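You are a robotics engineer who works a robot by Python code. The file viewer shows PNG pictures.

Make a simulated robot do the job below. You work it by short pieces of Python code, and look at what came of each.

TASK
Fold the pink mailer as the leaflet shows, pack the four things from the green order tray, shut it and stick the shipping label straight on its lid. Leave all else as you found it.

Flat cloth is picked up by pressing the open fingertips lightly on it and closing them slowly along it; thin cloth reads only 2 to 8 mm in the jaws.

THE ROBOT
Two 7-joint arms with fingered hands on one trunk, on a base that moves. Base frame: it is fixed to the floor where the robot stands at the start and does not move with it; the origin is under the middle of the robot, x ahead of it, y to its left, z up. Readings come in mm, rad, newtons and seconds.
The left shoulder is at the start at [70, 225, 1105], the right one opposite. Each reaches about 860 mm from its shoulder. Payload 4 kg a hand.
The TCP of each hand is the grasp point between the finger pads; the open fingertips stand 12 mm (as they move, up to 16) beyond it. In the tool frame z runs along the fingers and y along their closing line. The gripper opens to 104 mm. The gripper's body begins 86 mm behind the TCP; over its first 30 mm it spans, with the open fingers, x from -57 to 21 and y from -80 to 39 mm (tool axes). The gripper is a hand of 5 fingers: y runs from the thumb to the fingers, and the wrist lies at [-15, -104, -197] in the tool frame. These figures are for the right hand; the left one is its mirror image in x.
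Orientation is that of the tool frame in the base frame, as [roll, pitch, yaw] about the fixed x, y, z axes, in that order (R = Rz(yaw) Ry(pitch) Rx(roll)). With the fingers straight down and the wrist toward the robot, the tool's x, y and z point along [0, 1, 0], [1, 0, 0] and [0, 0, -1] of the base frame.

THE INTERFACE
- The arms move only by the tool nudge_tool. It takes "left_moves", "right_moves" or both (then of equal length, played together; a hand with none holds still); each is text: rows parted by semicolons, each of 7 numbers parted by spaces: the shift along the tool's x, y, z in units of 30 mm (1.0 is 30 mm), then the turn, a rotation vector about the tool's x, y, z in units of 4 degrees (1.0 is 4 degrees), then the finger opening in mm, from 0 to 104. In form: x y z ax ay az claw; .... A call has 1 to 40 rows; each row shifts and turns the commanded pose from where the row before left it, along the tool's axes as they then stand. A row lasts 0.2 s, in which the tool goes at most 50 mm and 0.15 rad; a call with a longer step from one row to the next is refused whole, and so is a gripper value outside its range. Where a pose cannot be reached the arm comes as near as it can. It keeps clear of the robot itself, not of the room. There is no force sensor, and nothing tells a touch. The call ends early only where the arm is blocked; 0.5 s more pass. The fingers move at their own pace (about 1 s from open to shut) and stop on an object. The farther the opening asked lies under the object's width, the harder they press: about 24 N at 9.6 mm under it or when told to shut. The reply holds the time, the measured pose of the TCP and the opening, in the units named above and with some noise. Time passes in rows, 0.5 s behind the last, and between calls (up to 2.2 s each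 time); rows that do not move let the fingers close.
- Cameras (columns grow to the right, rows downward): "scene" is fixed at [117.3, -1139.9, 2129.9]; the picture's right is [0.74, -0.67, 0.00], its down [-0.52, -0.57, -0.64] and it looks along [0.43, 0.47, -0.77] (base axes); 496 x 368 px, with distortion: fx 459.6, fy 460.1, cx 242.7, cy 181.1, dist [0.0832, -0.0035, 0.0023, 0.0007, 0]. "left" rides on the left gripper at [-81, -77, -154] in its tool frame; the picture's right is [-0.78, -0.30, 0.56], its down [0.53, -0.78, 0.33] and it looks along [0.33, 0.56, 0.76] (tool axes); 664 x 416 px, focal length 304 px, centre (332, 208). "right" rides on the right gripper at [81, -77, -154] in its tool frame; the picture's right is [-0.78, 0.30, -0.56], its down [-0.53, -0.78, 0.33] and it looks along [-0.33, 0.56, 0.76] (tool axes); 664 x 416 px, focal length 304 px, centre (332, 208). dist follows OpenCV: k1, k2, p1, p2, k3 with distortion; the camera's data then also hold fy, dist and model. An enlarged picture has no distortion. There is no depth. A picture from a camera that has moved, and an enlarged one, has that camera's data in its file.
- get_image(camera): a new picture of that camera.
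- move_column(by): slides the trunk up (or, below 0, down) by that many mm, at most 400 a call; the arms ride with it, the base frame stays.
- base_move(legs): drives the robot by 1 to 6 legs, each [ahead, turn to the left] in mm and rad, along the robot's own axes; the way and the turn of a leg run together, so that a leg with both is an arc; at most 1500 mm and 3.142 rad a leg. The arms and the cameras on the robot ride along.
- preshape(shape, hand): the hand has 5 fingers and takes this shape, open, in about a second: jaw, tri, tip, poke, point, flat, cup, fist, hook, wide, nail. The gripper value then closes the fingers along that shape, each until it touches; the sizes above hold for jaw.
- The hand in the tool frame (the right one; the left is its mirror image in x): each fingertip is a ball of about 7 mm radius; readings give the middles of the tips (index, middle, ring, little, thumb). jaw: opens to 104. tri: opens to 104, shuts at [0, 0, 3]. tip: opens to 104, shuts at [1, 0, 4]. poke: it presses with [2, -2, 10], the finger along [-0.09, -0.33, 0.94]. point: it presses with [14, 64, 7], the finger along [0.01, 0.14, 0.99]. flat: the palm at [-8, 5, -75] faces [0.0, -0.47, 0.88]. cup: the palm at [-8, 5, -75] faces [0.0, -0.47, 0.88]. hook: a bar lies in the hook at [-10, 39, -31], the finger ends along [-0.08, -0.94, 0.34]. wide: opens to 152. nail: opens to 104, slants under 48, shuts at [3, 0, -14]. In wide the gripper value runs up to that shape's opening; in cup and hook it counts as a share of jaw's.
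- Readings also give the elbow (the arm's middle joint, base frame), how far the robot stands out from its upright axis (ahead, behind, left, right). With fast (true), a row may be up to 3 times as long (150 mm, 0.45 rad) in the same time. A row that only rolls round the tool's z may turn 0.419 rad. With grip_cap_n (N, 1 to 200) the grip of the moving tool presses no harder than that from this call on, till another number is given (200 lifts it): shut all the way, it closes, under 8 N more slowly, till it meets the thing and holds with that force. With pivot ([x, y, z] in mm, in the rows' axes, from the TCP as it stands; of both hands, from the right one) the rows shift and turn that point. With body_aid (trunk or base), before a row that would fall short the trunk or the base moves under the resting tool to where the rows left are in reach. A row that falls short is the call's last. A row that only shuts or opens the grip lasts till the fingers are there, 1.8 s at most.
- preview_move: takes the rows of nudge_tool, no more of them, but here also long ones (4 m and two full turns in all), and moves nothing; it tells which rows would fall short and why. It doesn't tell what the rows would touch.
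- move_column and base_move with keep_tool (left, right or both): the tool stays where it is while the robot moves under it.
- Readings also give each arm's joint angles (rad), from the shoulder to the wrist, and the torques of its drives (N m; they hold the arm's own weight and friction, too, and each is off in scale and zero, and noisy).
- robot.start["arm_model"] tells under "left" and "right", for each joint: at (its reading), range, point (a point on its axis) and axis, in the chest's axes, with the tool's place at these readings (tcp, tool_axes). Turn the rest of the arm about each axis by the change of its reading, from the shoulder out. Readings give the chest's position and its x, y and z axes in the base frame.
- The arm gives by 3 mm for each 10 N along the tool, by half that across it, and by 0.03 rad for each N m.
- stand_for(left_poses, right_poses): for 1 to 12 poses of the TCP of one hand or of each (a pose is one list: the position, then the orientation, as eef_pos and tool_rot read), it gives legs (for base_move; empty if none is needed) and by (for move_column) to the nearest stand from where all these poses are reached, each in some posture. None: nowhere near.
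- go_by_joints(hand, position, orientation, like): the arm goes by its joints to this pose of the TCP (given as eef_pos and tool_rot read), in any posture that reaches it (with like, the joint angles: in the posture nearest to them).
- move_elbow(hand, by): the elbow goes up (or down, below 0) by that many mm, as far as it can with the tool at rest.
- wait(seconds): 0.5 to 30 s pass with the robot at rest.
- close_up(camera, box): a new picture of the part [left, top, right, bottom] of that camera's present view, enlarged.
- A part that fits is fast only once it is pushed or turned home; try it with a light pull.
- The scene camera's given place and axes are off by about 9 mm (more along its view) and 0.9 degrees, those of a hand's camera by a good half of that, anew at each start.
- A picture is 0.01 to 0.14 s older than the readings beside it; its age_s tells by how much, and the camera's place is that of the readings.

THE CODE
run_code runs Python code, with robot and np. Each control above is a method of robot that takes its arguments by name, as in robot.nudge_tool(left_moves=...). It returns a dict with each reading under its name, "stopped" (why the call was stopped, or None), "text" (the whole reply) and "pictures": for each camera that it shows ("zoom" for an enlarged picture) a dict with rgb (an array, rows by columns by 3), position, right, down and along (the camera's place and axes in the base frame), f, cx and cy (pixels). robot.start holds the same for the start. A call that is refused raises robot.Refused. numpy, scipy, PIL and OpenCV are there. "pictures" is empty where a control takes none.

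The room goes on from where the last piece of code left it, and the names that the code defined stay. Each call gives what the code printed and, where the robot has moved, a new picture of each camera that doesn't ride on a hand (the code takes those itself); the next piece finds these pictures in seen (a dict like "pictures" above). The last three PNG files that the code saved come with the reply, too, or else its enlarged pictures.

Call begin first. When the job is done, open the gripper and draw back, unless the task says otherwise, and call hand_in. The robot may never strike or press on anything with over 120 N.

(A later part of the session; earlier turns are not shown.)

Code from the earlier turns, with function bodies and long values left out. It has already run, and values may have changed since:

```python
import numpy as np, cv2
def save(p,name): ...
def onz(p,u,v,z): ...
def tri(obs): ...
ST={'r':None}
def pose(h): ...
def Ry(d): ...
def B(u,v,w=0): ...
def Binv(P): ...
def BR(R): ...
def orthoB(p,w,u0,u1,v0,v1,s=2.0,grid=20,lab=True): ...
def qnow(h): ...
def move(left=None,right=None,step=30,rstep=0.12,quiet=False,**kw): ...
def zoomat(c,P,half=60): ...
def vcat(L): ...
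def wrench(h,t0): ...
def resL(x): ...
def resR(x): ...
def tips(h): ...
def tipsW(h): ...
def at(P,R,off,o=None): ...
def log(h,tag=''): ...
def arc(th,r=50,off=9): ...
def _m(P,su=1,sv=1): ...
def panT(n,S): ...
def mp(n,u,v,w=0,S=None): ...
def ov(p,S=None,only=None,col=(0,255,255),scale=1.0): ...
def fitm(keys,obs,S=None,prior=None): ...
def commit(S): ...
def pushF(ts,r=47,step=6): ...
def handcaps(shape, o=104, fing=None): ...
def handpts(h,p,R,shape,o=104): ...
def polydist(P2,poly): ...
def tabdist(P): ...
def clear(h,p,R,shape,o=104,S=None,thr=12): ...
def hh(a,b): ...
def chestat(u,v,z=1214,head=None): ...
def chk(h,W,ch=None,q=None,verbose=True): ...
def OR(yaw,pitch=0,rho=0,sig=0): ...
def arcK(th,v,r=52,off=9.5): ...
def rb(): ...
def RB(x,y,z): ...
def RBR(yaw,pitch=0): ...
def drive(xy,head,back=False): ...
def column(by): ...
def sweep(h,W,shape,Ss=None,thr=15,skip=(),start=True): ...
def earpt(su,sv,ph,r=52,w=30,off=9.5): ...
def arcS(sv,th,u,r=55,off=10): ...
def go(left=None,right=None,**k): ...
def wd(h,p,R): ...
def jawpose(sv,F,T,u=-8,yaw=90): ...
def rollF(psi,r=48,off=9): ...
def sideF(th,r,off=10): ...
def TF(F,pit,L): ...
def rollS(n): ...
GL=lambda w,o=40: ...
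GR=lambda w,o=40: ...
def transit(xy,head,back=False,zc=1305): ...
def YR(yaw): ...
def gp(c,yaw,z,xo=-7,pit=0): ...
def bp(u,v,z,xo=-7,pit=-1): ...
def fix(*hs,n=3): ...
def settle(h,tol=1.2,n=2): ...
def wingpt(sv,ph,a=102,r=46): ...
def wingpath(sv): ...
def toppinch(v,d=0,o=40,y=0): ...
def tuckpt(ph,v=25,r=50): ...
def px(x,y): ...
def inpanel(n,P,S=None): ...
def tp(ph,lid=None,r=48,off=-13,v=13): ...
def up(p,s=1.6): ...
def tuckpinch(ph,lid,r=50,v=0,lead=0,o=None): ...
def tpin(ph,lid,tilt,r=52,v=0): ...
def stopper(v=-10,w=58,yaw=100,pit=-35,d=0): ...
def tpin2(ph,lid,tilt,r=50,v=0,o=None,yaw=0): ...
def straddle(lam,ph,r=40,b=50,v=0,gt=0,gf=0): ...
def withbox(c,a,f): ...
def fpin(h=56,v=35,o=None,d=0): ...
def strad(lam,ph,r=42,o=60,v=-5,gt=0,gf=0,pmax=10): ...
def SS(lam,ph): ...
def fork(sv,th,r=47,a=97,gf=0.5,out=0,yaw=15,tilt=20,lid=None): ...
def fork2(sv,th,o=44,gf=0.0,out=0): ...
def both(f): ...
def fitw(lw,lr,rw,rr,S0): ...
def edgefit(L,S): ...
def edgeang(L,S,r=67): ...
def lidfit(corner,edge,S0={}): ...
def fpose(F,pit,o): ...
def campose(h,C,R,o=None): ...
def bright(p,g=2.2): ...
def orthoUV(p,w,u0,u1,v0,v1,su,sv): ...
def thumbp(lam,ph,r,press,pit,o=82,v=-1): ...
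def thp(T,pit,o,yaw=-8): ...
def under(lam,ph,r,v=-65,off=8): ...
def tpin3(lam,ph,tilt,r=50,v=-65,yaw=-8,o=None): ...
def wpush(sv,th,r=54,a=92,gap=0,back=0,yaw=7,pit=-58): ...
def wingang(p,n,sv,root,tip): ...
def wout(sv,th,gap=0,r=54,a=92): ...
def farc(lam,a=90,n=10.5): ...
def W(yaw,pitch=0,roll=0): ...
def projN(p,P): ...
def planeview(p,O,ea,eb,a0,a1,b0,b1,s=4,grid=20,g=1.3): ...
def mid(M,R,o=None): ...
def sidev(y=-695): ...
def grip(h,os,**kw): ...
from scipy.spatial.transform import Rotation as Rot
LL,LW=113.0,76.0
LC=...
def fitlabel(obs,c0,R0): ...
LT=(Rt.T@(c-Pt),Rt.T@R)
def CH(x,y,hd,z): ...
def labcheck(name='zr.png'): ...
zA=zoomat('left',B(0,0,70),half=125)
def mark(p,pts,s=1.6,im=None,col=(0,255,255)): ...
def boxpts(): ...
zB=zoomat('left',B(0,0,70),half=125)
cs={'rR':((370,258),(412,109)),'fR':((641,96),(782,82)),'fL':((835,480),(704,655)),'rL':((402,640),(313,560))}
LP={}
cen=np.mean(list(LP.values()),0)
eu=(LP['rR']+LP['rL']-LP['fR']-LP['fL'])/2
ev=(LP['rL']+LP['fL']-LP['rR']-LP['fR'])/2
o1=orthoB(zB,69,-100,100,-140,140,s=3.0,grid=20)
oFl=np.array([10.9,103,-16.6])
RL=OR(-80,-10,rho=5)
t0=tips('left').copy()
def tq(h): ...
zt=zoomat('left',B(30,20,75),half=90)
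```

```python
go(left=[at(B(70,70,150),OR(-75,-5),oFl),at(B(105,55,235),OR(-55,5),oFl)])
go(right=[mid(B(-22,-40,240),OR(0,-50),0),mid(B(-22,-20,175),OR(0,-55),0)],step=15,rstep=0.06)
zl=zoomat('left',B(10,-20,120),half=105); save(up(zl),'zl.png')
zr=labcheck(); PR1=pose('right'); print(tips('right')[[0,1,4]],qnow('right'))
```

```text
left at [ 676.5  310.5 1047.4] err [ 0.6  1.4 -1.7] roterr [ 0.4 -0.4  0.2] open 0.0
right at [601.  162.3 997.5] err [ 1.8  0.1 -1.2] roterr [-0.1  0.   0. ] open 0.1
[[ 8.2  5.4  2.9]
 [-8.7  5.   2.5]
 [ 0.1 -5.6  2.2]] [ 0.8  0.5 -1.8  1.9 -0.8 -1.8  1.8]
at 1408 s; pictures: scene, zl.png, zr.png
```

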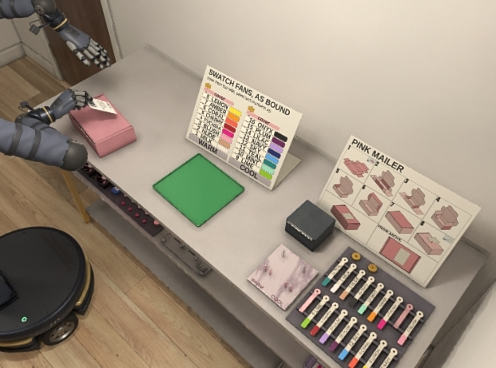

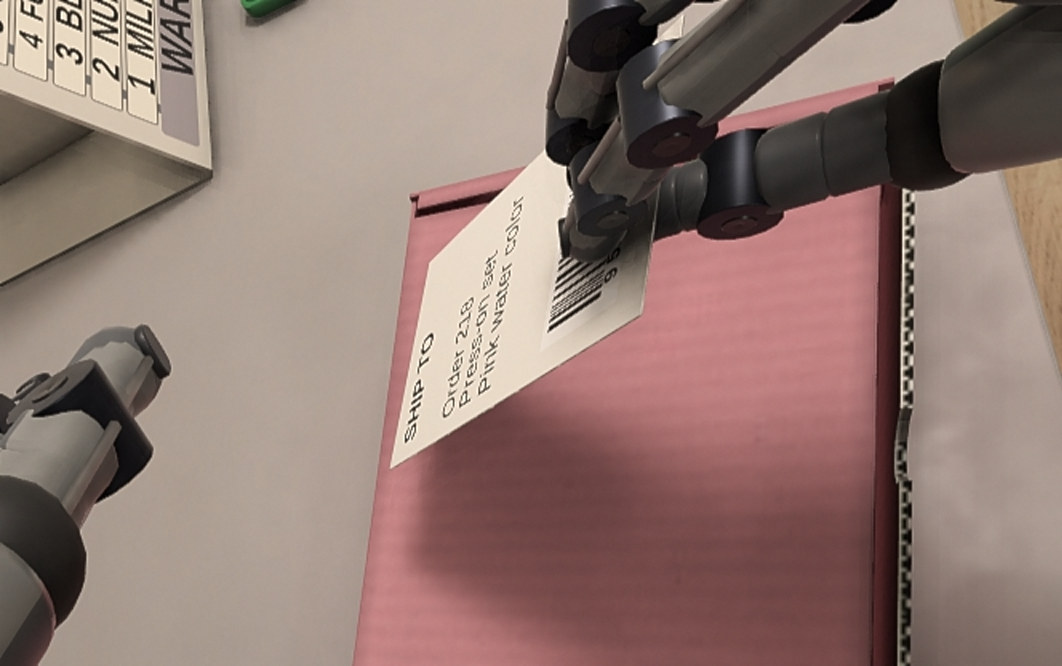

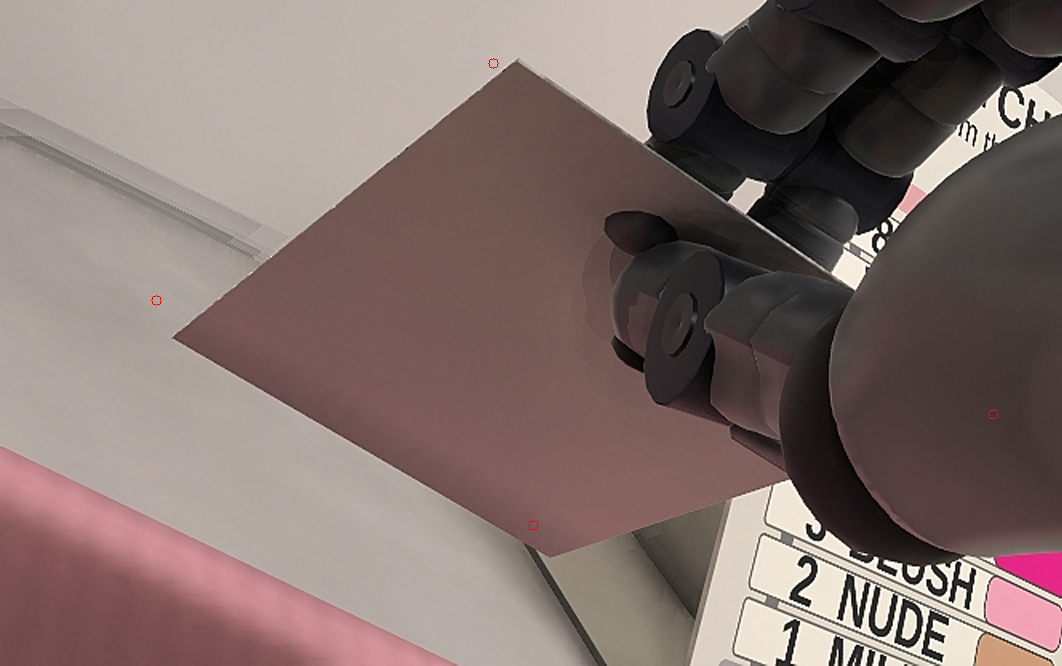

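```python
RBX=BR(np.eye(3))
def labfit(obs,tilt=40):
    P,R=pose('right')
    c,Rl=fitlabel(obs,P+R@LT[0],RBX@Ry(tilt))
    print('centre',np.round(Binv(c),1),'yaw,pitch,roll',np.round(Rot.from_matrix(RBX.T@Rl).as_euler('ZYX',degrees=True),1))
    for k_ in LC: print(' ',k_,np.round(Binv(c+Rl@LC[k_]),1))
    return c,Rl
c,Rl=labfit([(zl,'fL',px(391,467)),(zl,'fR',px(429,263)),(zl,'nL',px(641,315)),(zr,'nL',px(518,59)),(zr,'fL',px(173,337)),(zr,'fR',px(552,557))])
Pc,Rc=PR1
LT=(Rc.T@(c-Pc),Rc.T@Rl)
for k_ in LC: print(k_,LT[0]+LT[1]@LC[k_])
print('lid chk',[np.round(Binv(onz(zl,*px(*uv),B(0,0,w)[2])),1) for uv,w in (((416,218),74),((881,185),64),((355,660),74),((871,660),64))])
```

```text
res [-0.1 -0.8  0.3 -1.6 -0.2 -1.6 -1.3  0.1 -1.4 -0.6 -0.6  0. ]
centre [ 10.  -23.1 146.3] yaw,pitch,roll [-1.3 41.3  2. ]
  nL [-30.7  15.8 184.6]
  nR [-34.2 -60.1 182.5]
  fL [ 54.3  13.8 110.1]
  fR [ 50.7 -62.1 108. ]
nL [ 35.5   2.9 -11.3]
nR [-40.4  -1.  -13. ]
fL [ 33.6  -9.4 101. ]
fR [-42.2 -13.3  99.3]
lid chk [array([  72.9, -105.7,   74. ]), array([-75.1, -88.7,  64. ]), array([74.1, 71.6, 74. ]), array([-75.4,  62.4,  64. ])]
at 1408 s; pictures: none, as the robot has not moved
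```

```python
FU,FV,FW=56.3,-20.0,73.3
def toolfor(F,th,LT_=None):
    LT_=LT if LT_ is None else LT_
    Rl=RBX@Ry(th); c=np.array(F)-Rl@np.array([LL/2,0,0]); R=Rl@LT_[1].T
    return (c-R@LT_[0],R,0)
go(right=[toolfor(B(FU,FV,FW+20),40),toolfor(B(FU,FV,FW+8),40)],step=6,rstep=0.04)
def views():
    global PRv
    zl=zoomat('left',B(10,-20,100),half=100); save(up(zl),'zl.png')
    P,R=pose('right'); zr=zoomat('right',B(20,-20,95),half=70); save(up(zr),'zr.png'); PRv=(P,R)
    return zl,zr
zl,zr=views(); print(qnow('right'))
```

```text
right at [602.6 164.8 968.6] err [-0.9  0.4  0.6] roterr [ 0.   0.2 -0.1] open 0.1
[ 0.8  0.5 -1.8  1.8 -0.9 -1.7  1.8]
at 1409 s; pictures: scene, zl.png, zr.png
```

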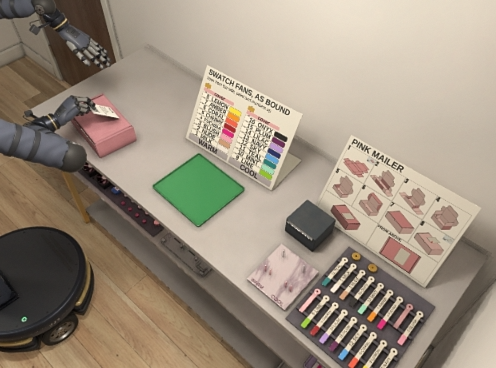

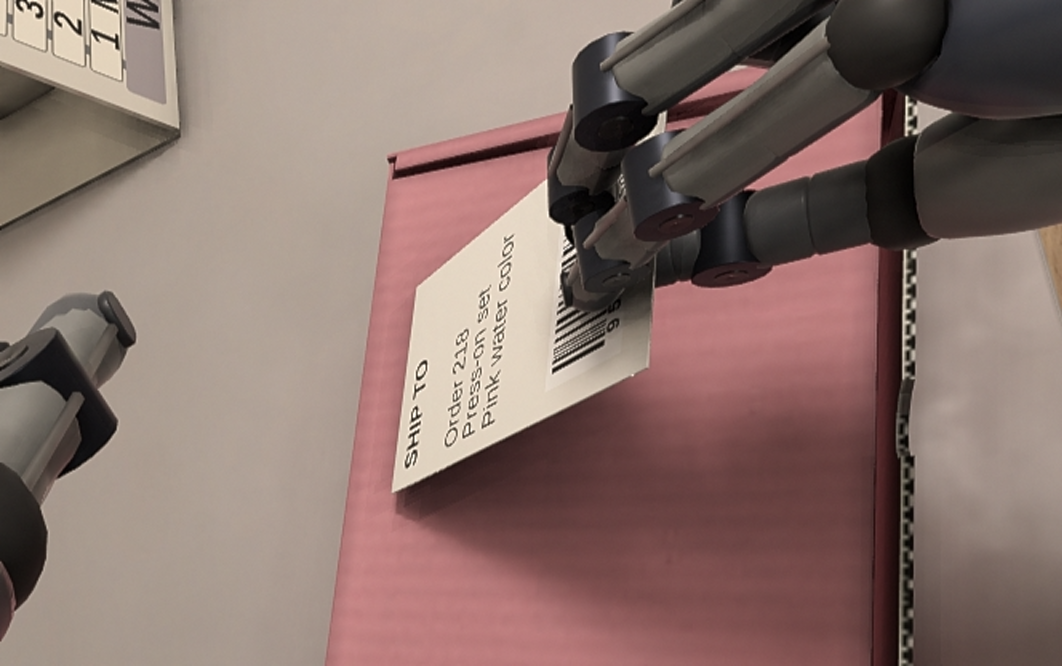

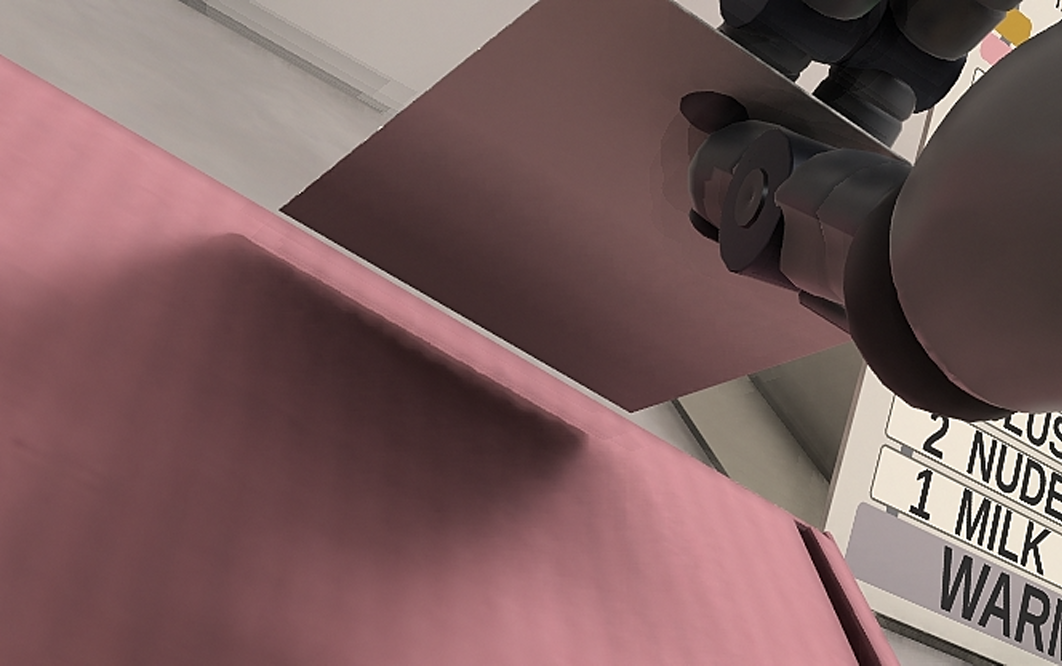

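```python
c,Rl=labfit([(zl,'fL',px(392,492)),(zl,'fR',px(416,289)),(zl,'nL',px(648,368)),(zr,'fL',px(279,209)),(zr,'fR',px(632,412))])
print('hinge in left',[np.round(Binv(onz(zl,*px(*uv),B(0,0,w)[2])),1) for uv,w in (((392,180),74),((327,660),74),((880,150),64),((870,660),64))])
print('hinge in right',[np.round(Binv(onz(zr,*px(*uv),B(0,0,w)[2])),1) for uv,w in (((0,55),74),((794,520),74))])
print(tri([(zl,*px(392,180)),(zr,*px(794,520))]), Binv(tri([(zl,*px(392,180)),(zr,*px(794,520))])[0]))
```

```text
res [-0.3 -0.8  0.1 -1.7  0.1 -0.1 -1.3 -0.3 -0.7  0.1]
centre [ 13.4 -18.8 115.2] yaw,pitch,roll [-0.4 39.5 -0.5]
  nL [-30.2  19.5 150.9]
  nR [-30.3 -56.5 151.4]
  fL [57.1 18.9 79.1]
  fR [ 56.9 -57.1  79.6]
hinge in left [array([  73.5, -105.7,   74. ]), array([74.3, 77.2, 74. ]), array([-74.8, -87.1,  64. ]), array([-75.2,  66.8,  64. ])]
hinge in right [array([69.2, 69.5, 74. ]), array([  68. , -105.6,   74. ])]
(array([688.9,  63.7, 893.1]), [0.9, 0.9]) [  74.6 -108.7   71.4]
at 1409 s; pictures: none, as the robot has not moved
```

```python
P0,R0,_=toolfor(B(FU,FV,FW-0.3),40)
M0=P0+R0@np.array([0,0,2.5]); F0=B(FU,FV,FW-0.3)
d0=RBX.T@(M0-F0); rad=np.hypot(d0[0],d0[2]); a0=np.degrees(np.arctan2(d0[2],-d0[0])); print(d0,rad,a0)
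def arcp(th,o=0,du=0,dw=0):
    a=np.radians(a0-(40-th)); M=F0+RBX@np.array([-rad*np.cos(a)+du,d0[1],rad*np.sin(a)+dw])
    return (M-R0@np.array([0,0,2.5]),R0,o)
go(right=[arcp(40)]+[arcp(t) for t in (37,34,31,28,25)],step=3)
zl,zr=views(); print(tips('right')[[0,1,4]]); log('right')
```

```text
[-75.    2.7  63.6] 98.36737979020894 40.289549394574564
right at [589.  166.  937.3] err [-0.6  0.1 -0.8] roterr [ 0.   0.2 -0.1] open 0.0
[[ 8.4  5.9  5. ]
 [-8.7  6.4  3.3]
 [ 0.1 -4.8  2.1]]
 right err [-0.6  0.1 -0.8] rot [ 0.   0.2 -0.1] tq [8.12, -0.09, 3.68, 3.53, -0.87, -0.4, -0.02] open 0.0
at 1412 s; pictures: scene, zl.png, zr.png
```

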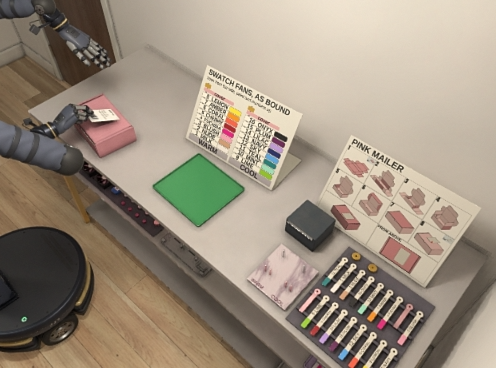

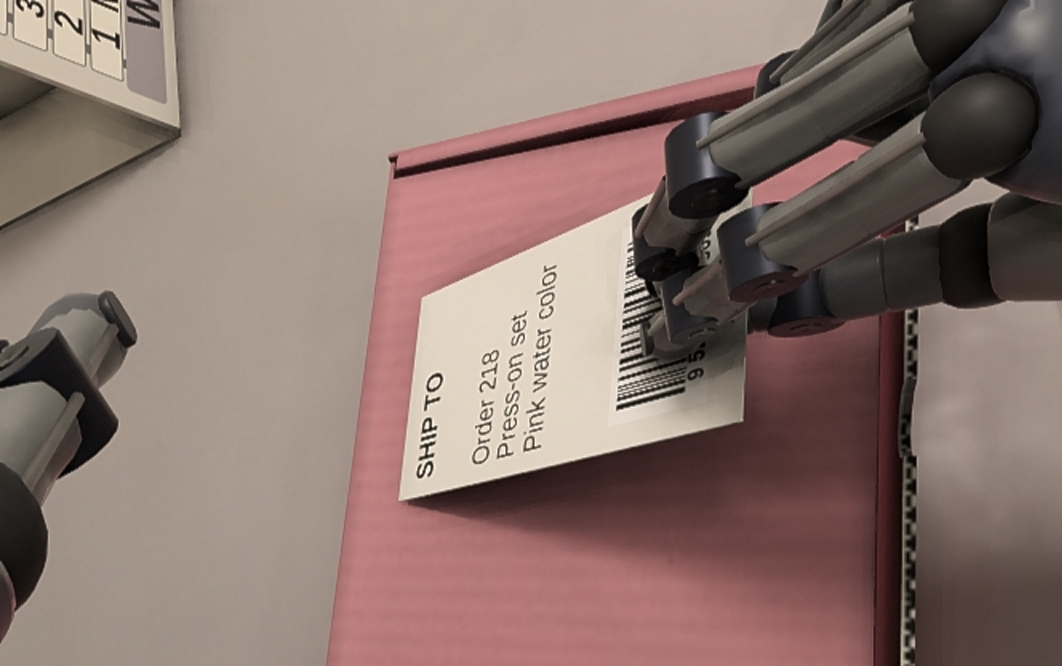

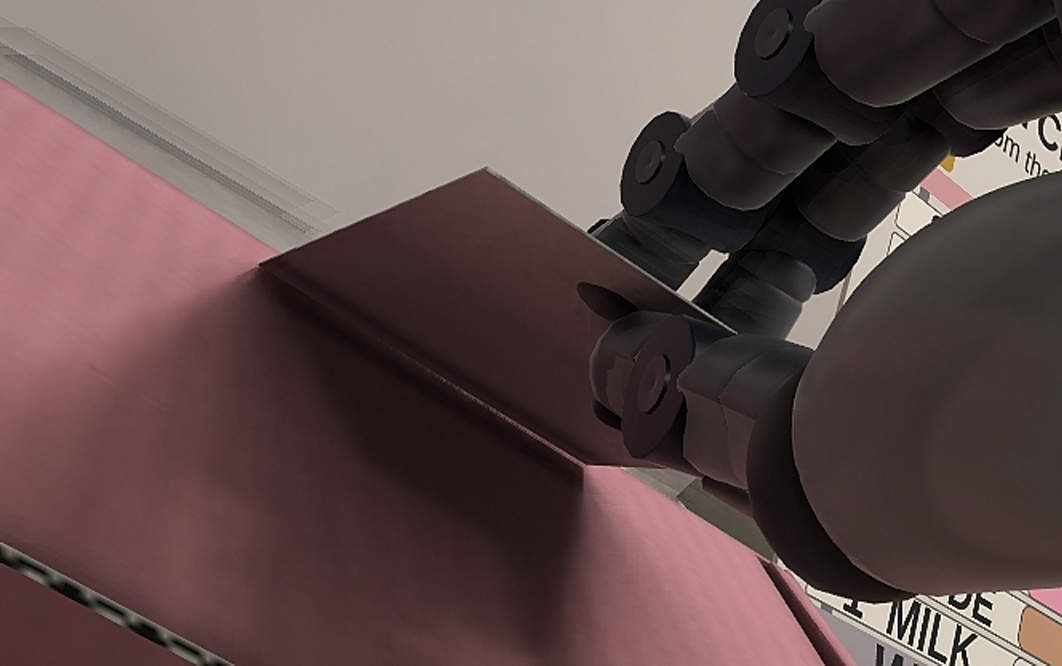

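```python
c,Rl=labfit([(zl,'fL',px(399,501)),(zl,'fR',px(422,297)),(zl,'nL',px(743,421)),(zr,'fL',px(258,265)),(zr,'fR',px(587,464)),(zr,'nL',px(486,167))],25)
go(right=[arcp(t) for t in (22,19,16,13,10)],step=3)
zl,zr=views(); print(tips('right')[[0,1,4]],[np.round(Binv(t),1) for t in tipsW('right')[[0,1,4]]]); log('right')
```

```text
res [ 0.4 -1.1  0.2 -1.  -0.2 -1.5 -1.2 -0.8 -0.3  0.1 -1.  -0.1]
centre [  5.2 -18.9  96.1] yaw,pitch,roll [ 0.2 24.2 -0.5]
  nL [-46.6  18.9 119. ]
  nR [-46.  -57.1 119.6]
  fL [56.4 19.4 72.6]
  fR [ 57.1 -56.6  73.2]
right at [582.5 167.7 913.3] err [ 0.7  1.  -0.4] roterr [-0.   0.  -0.1] open 0.1
[[ 8.4  5.9  5. ]
 [-8.7  6.4  3.3]
 [-0.1 -5.6  2.8]] [array([-35. ,  -7.5,  93.5]), array([-35.3, -24.5,  95.3]), array([-42.8, -16.6,  85.4])]
 right err [ 0.7  1.  -0.4] rot [-0.   0.  -0.1] tq [7.47, -0.13, 3.63, 3.53, -0.69, -0.32, -0.03] open 0.1
at 1415 s; pictures: scene, zl.png, zr.png
```

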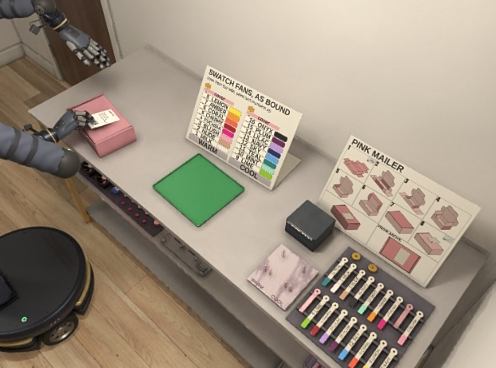

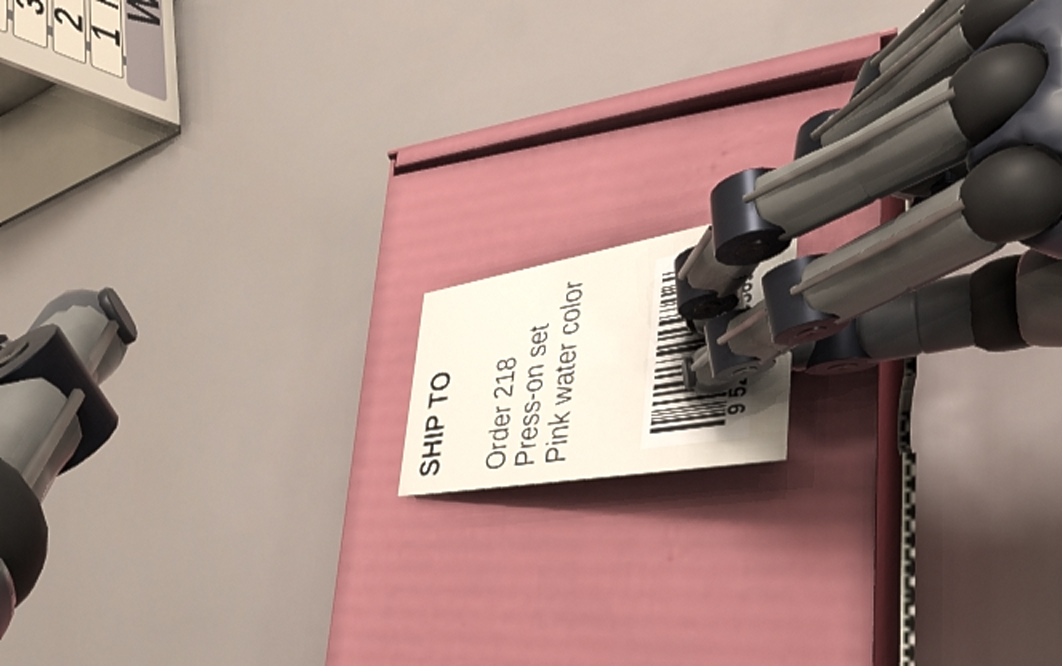

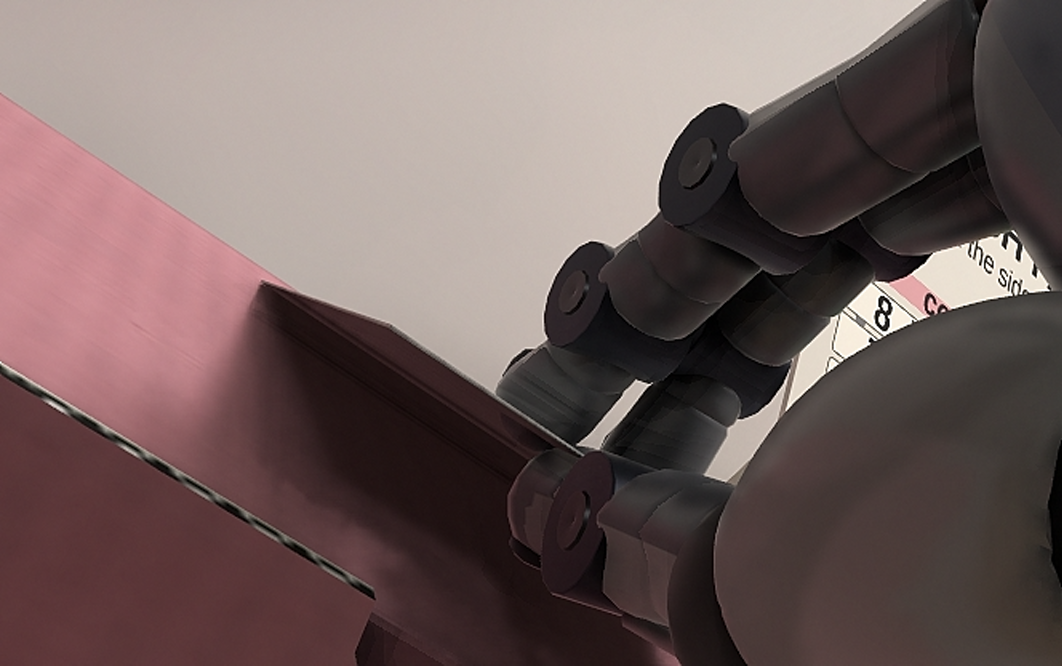

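```python
c,Rl=labfit([(zl,'fL',px(398,495)),(zl,'fR',px(424,293)),(zl,'nL',px(786,460)),(zr,'fL',px(262,281)),(zr,'nL',px(392,324))],10)
print(tips('left'))
go(left=[at(B(60,20,160),OR(-72,-5,rho=5),oFl),at(B(42,-19,110),RL,oFl),at(B(42,-19,90),RL,oFl)],step=12)
t1=tips('left').copy(); print(t1,[np.round(Binv(t),1) for t in tipsW('left')])
zl2=zoomat('left',B(0,-20,85),half=85); save(up(zl2),'zl.png')
zr2=zoomat('right',B(30,-15,85),half=60); save(up(zr2),'zr.png')
```

```text
res [ 0.5 -0.6  0.6 -0.6 -0.5 -1.6 -1.  -0.7 -0.8 -0.1]
centre [  0.8 -19.1  81.3] yaw,pitch,roll [-0.2  9.5  0.5]
  nL [-54.8  19.1  90.9]
  nR [-55.1 -56.9  90.2]
  fL [56.7 18.7 72.3]
  fR [ 56.4 -57.3  71.6]
[[-11.4  94.6 -22.3]
 [ 10.7 105.7 -19.7]
 [ 33.   97.7 -23.6]
 [ 55.8  76.1 -36. ]
 [-40.6  55.7 -47.2]]
left at [645.8 255.6 880.4] err [0.8 1.5 0.4] roterr [-0.1 -0.1 -0. ] open 0.0
[[-10.4  95.2 -22.8]
 [ 10.7 105.7 -19.7]
 [ 33.   97.7 -23.6]
 [ 55.8  76.1 -36. ]
 [-40.6  55.7 -47.2]] [array([ 20.6, -12.5,  97.3]), array([ 43.1, -19.5,  94.1]), array([63.7, -7.2, 94.8]), array([ 82.7,  19.8, 101.6]), array([-15. ,  24.8, 117.5])]
at 1418 s; pictures: scene, zl.png, zr.png
```

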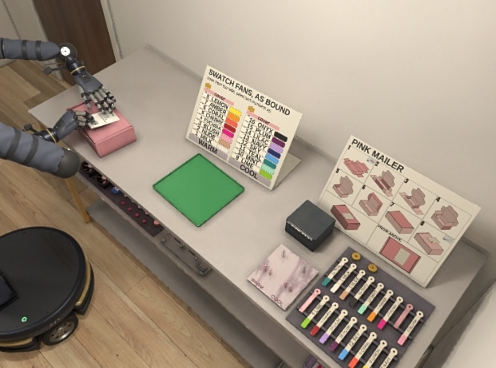

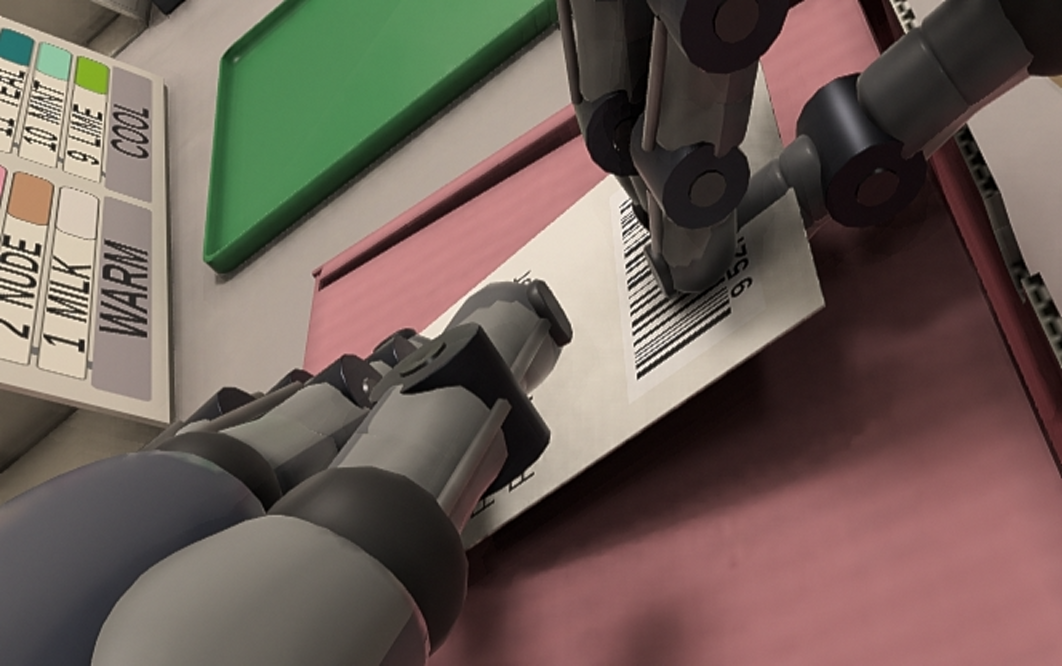

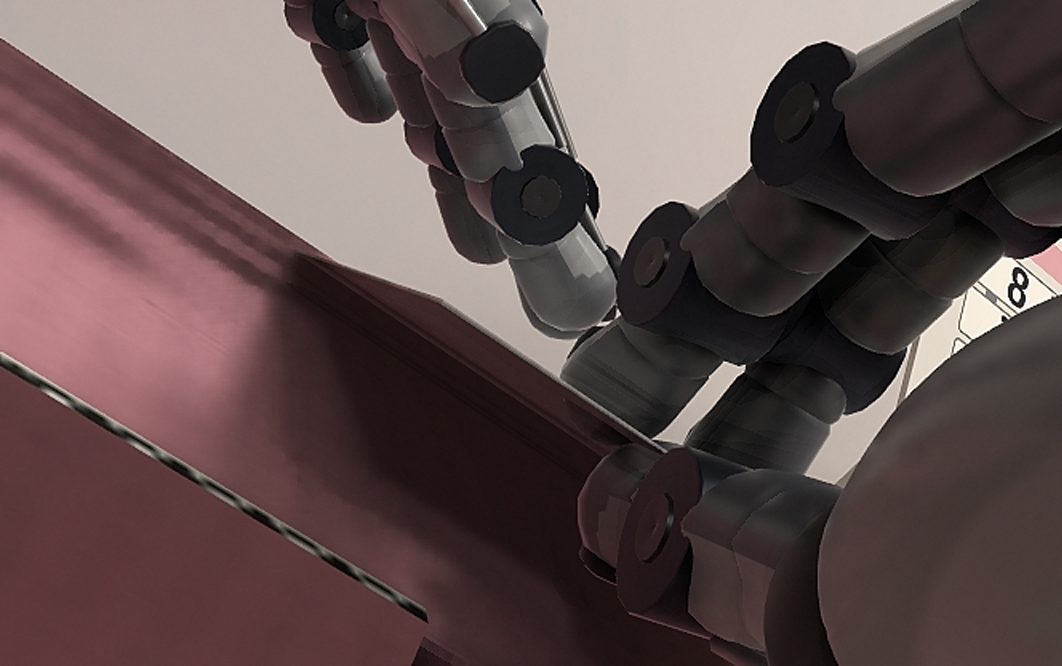

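```python
for w in (82,79,77,75.5):
    move(left=[at(B(42,-19,w),RL,oFl)],quiet=True,step=4)
    P,R=pose('left'); t=tips('left')
    print(w,'rigid',np.round(Binv(P+R@oFl),1),'d idx',np.round(t[0]-t1[0],1),'d mid',np.round(t[1]-t1[1],1),'d ring',np.round(t[2]-t1[2],1),'rthumb',tips('right')[4])
    if min(t[0][2]-t1[0][2],t[1][2]-t1[1][2])<-2.5: break
log('left')
zl2=zoomat('left',B(0,-20,85),half=85); save(up(zl2),'zl.png')
zr2=zoomat('right',B(30,-15,85),half=50); save(up(zr2),'zr.png')
```

```text
82 rigid [ 43.9 -18.6  83.1] d idx [-1.2  1.7 -2.3] d mid [0. 0. 0.] d ring [0. 0. 0.] rthumb [ 0.5 -6.1  3.2]
79 rigid [ 43.1 -19.6  79.7] d idx [-0.8  1.  -3. ] d mid [0. 0. 0.] d ring [0. 0. 0.] rthumb [ 0.5 -6.1  3.2]
 left err [ 1.1 -0.7  0.5] rot [-0.1 -0.1 -0. ] tq [15.67, -0.31, 5.94, 6.02, 0.88, 0.41, 0.01] open 0.2
at 1420 s; pictures: scene, zl.png, zr.png
```

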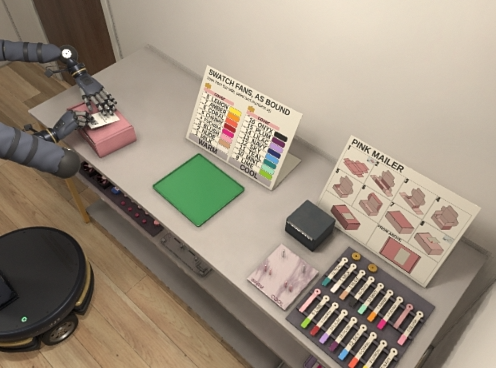

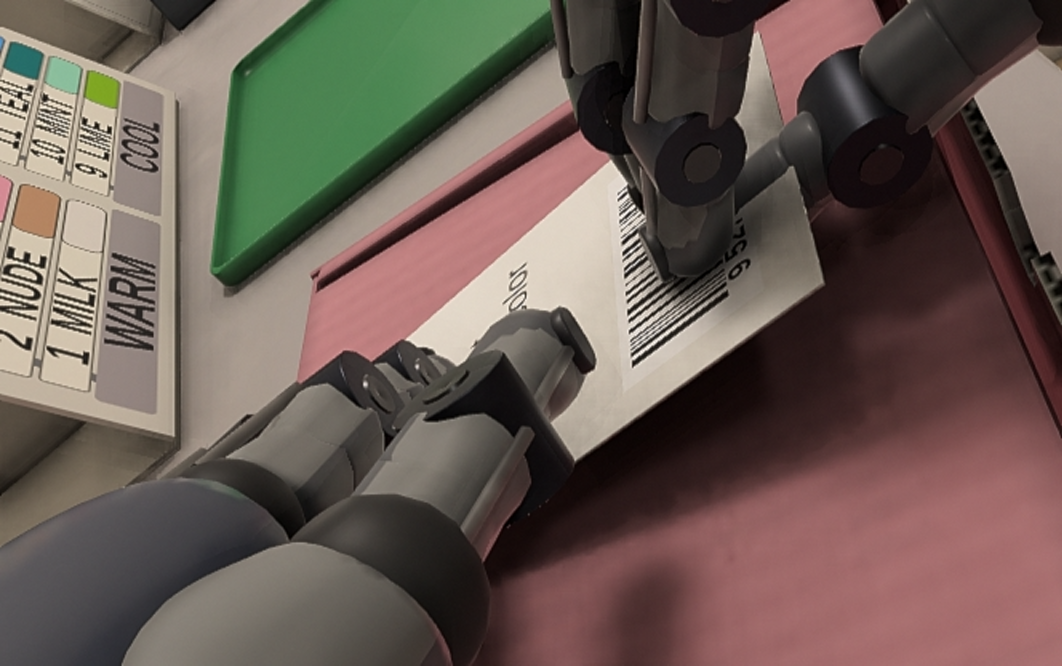

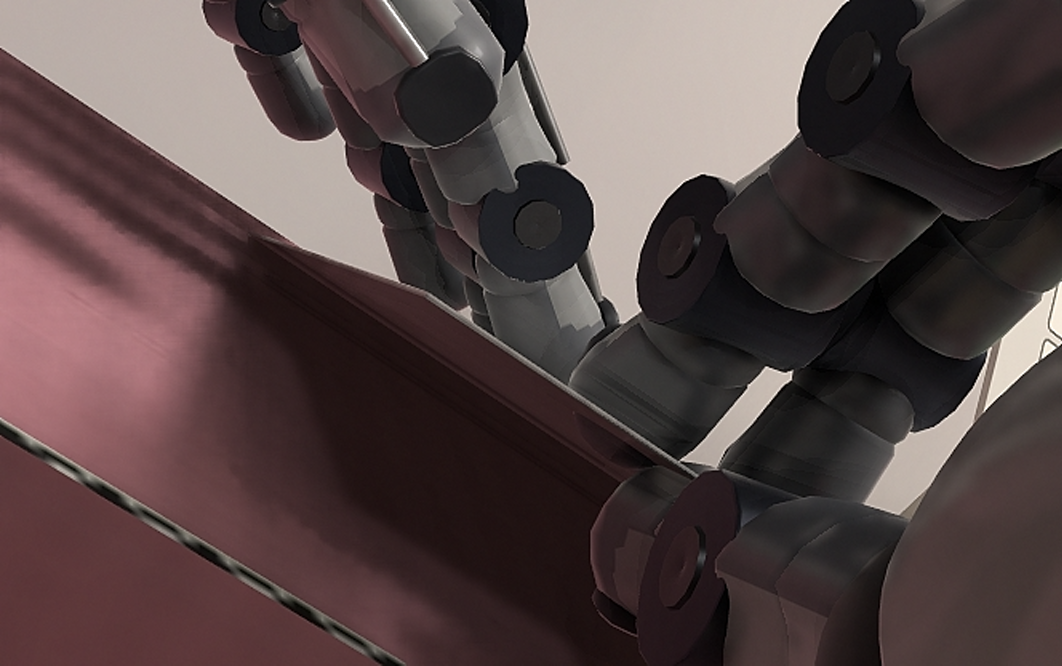

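```python
for w in (77.5,76):
    move(left=[at(B(42,-19,w),RL,oFl)],quiet=True,step=4)
    P,R=pose('left'); t=tips('left')
    print(w,'rigid',np.round(Binv(P+R@oFl),1),'d idx',np.round(t[0]-t1[0],1),'d mid',np.round(t[1]-t1[1],1),'d ring',np.round(t[2]-t1[2],1),'rthumb',tips('right')[4])
log('left')
zl2=zoomat('left',B(0,-20,85),half=85); save(up(zl2),'zl.png')
zr2=zoomat('right',B(30,-15,85),half=50); save(up(zr2),'zr.png')
```

```text
77.5 rigid [ 43.5 -18.8  78.5] d idx [-0.8  1.  -3. ] d mid [ 0.1  1.5 -0.8] d ring [0. 0. 0.] rthumb [ 0.5 -6.1  3.2]
76 rigid [ 43.6 -18.5  77.4] d idx [-0.3  2.  -1.9] d mid [-0.9  1.  -1.3] d ring [0. 0. 0.] rthumb [ 0.5 -6.1  3.2]
 left err [2.  0.2 0.6] rot [-0.4 -0.3 -0.1] tq [14.87, 0.01, 4.61, 6.1, 0.66, 0.45, 0.06] open 0.2
at 1421 s; pictures: scene, zl.png, zr.png
```

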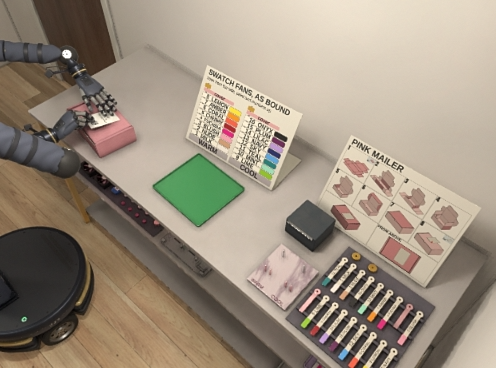

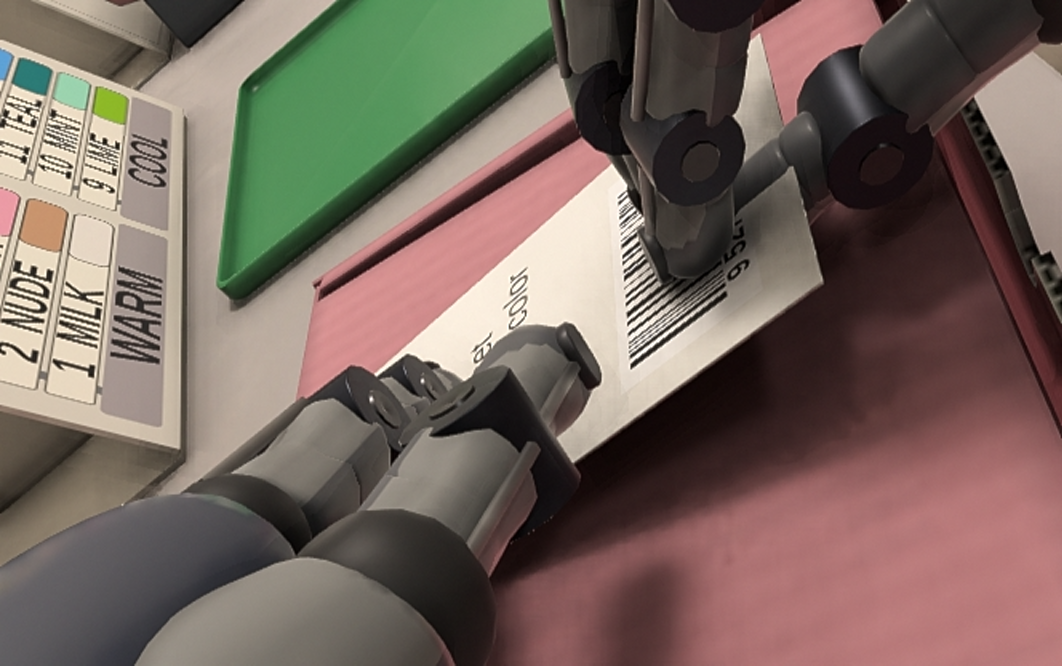

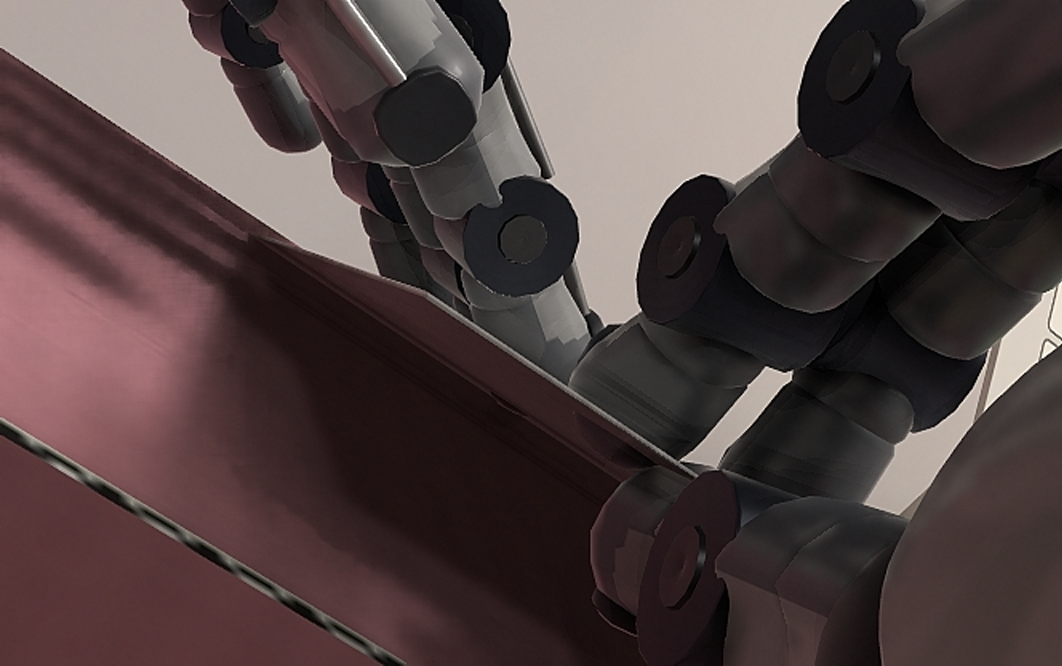

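```python
move(right=[arcp(10,5,0,1.0),arcp(10,10,0,2.0)],step=1,quiet=True)
grip('right',[10,10])
print(tips('right')[[0,1,4]],[np.round(Binv(t),1) for t in tipsW('right')[[0,1,4]]]); log('right'); print(tips('left')-t1)
zl2=zoomat('left',B(0,-20,85),half=85); save(up(zl2),'zl.png')
zr2=zoomat('right',B(30,-15,85),half=50); save(up(zr2),'zr.png')
```

```text
None [-0.4  0.1 -0.3]
[[  9.5  11.6   4.5]
 [ -9.4  11.5   4.4]
 [  0.7 -12.1   2.8]] [array([-33.2,  -7.1, 100.5]), array([-32.5, -26. , 101.1]), array([-47.5, -17.1,  82.1])]
 right err [-0.4  0.1 -0.3] rot [ 0.   0.1 -0.1] tq [8.02, -0.23, 3.94, 3.5, -0.96, -0.54, 0.0] open 10.4
[[-0.3  2.  -1.9]
 [ 0.2 -1.8  2.8]
 [ 0.   0.   0. ]
 [ 0.   0.   0. ]
 [ 0.   0.   0. ]]
at 1423 s; pictures: scene, zl.png, zr.png
```

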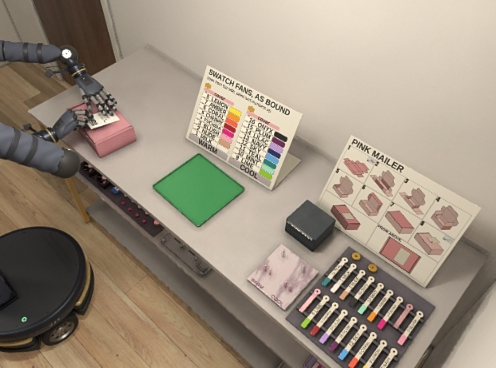

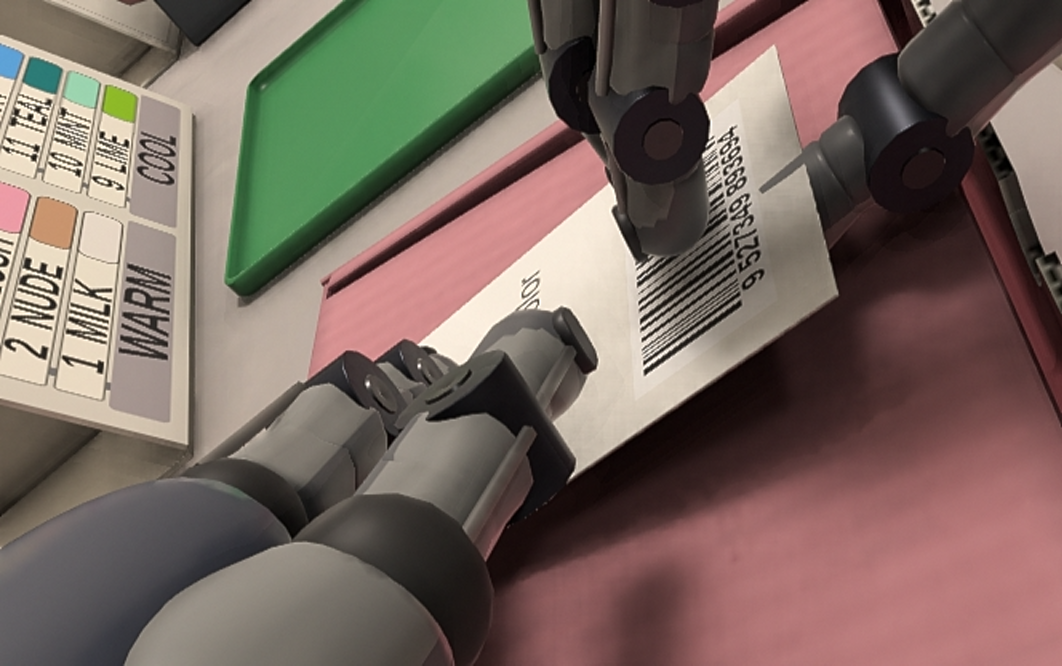

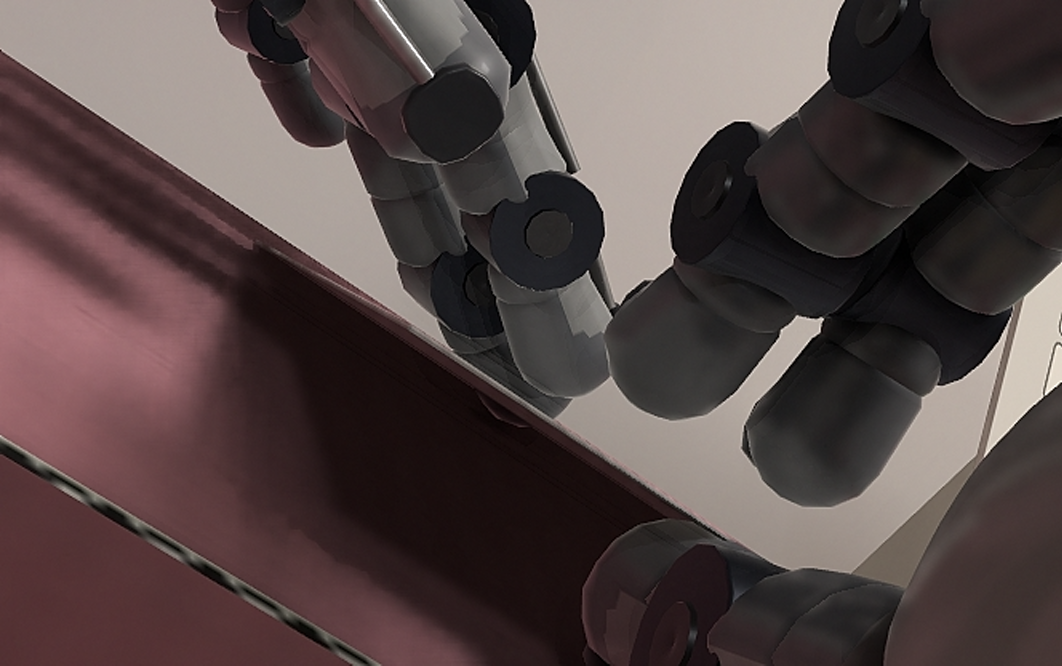

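```python
move(right=[arcp(10,10,-8,2.0),arcp(10,10,-22,2.5)],step=2.5,quiet=True)
print([np.round(Binv(t),1) for t in tipsW('right')[[0,1,4]]]); log('right'); print(tips('left')-t1); log('left')
zl2=zoomat('left',B(0,-20,75),half=85); save(up(zl2),'zl.png')
zr2=zoomat('right',B(10,-15,80),half=60); save(up(zr2),'zr.png')
```

```text
[array([-56.5,  -6.3, 101.7]), array([-55.8, -25.2, 102.3]), array([-71.6, -16.8,  82.3])]
 right err [-1.7  1.1  0.4] rot [-0.1  0.2 -0.1] tq [7.85, 0.87, 3.48, 3.81, -0.87, -0.41, 0.0] open 10.4
[[-0.3  2.  -1.9]
 [ 0.2  0.7  0.6]
 [ 0.   0.   0. ]
 [ 0.   0.   0. ]
 [ 0.   0.   0. ]]
 left err [1.6 0.8 0.5] rot [-0.4 -0.1 -0.1] tq [15.51, -0.22, 4.32, 5.91, 0.51, 0.34, 0.12] open 0.2
at 1426 s; pictures: scene, zl.png, zr.png
```

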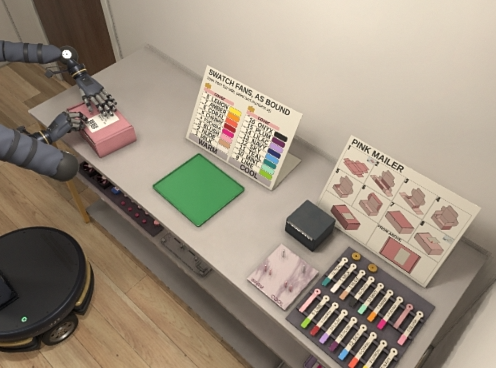

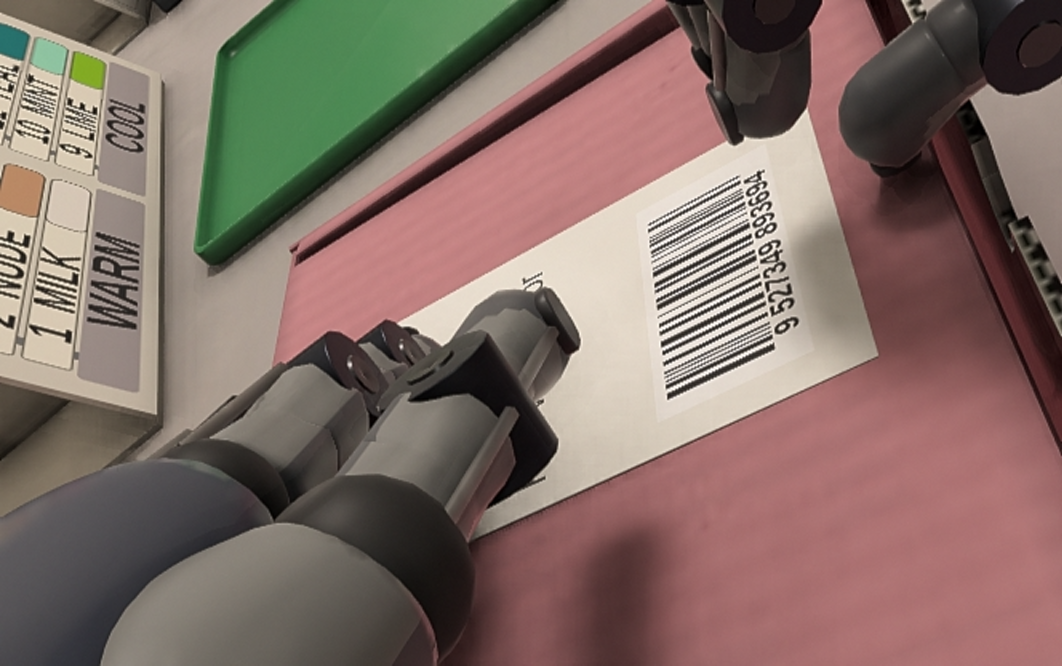

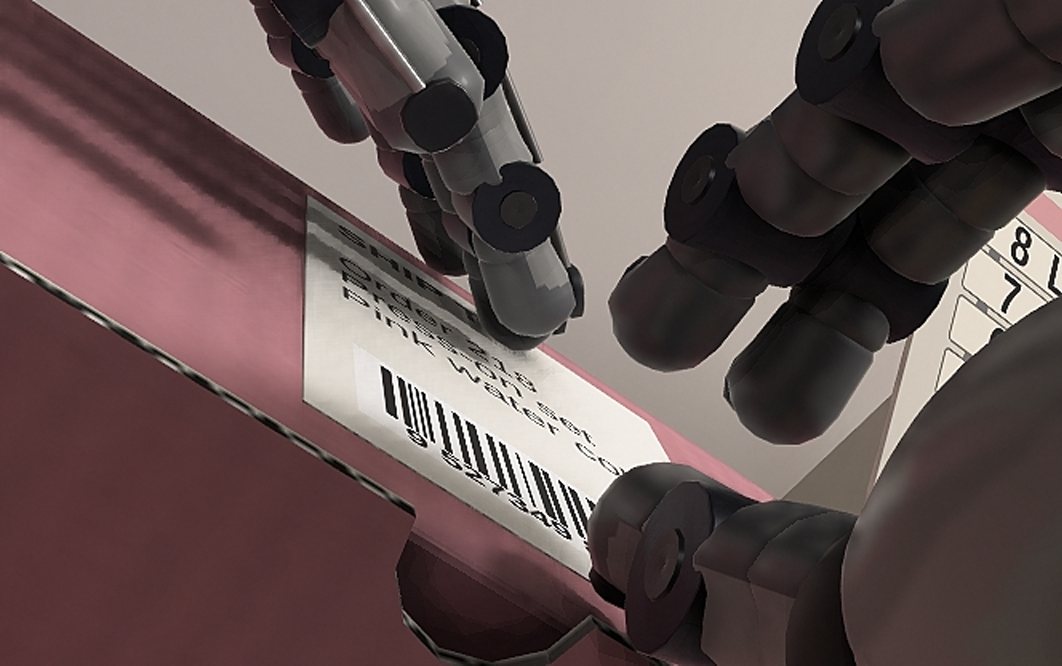

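```python
move(right=[arcp(10,10,-35,20),arcp(10,10,-60,70)],step=10,quiet=True)
go(left=[at(B(42,-19,100),RL,oFl)],step=6)
go(left=[at(B(60,10,170),OR(-70,-3),oFl),at(B(105,25,235),OR(-50,5),oFl)])
zT=zoomat('left',B(0,-10,70),half=125); save(up(zT),'zl.png')
def lidw(u): return 69.2+u*(10/148.)
def topview(z,name='top.png'):
    eu=RBX@np.array([1,0,10/148.]); ev=RBX@np.array([0,-1,0.])
    im=planeview(z,B(0,0,68.6),ev,eu,-130,130,-95,95,s=4,grid=20,g=1.2); save(im,name); return im
im=topview(zT)
```

```text
left at [645.2 254.6 890.6] err [0.2 0.5 0.6] roterr [-0.2 -0.1 -0.1] open 0.2
left at [ 664.9  271.9 1049.2] err [-0.7 -1.8  0.1] roterr [-0.   0.1  0.2] open 0.2
at 1431 s; pictures: scene, zl.png, top.png
```

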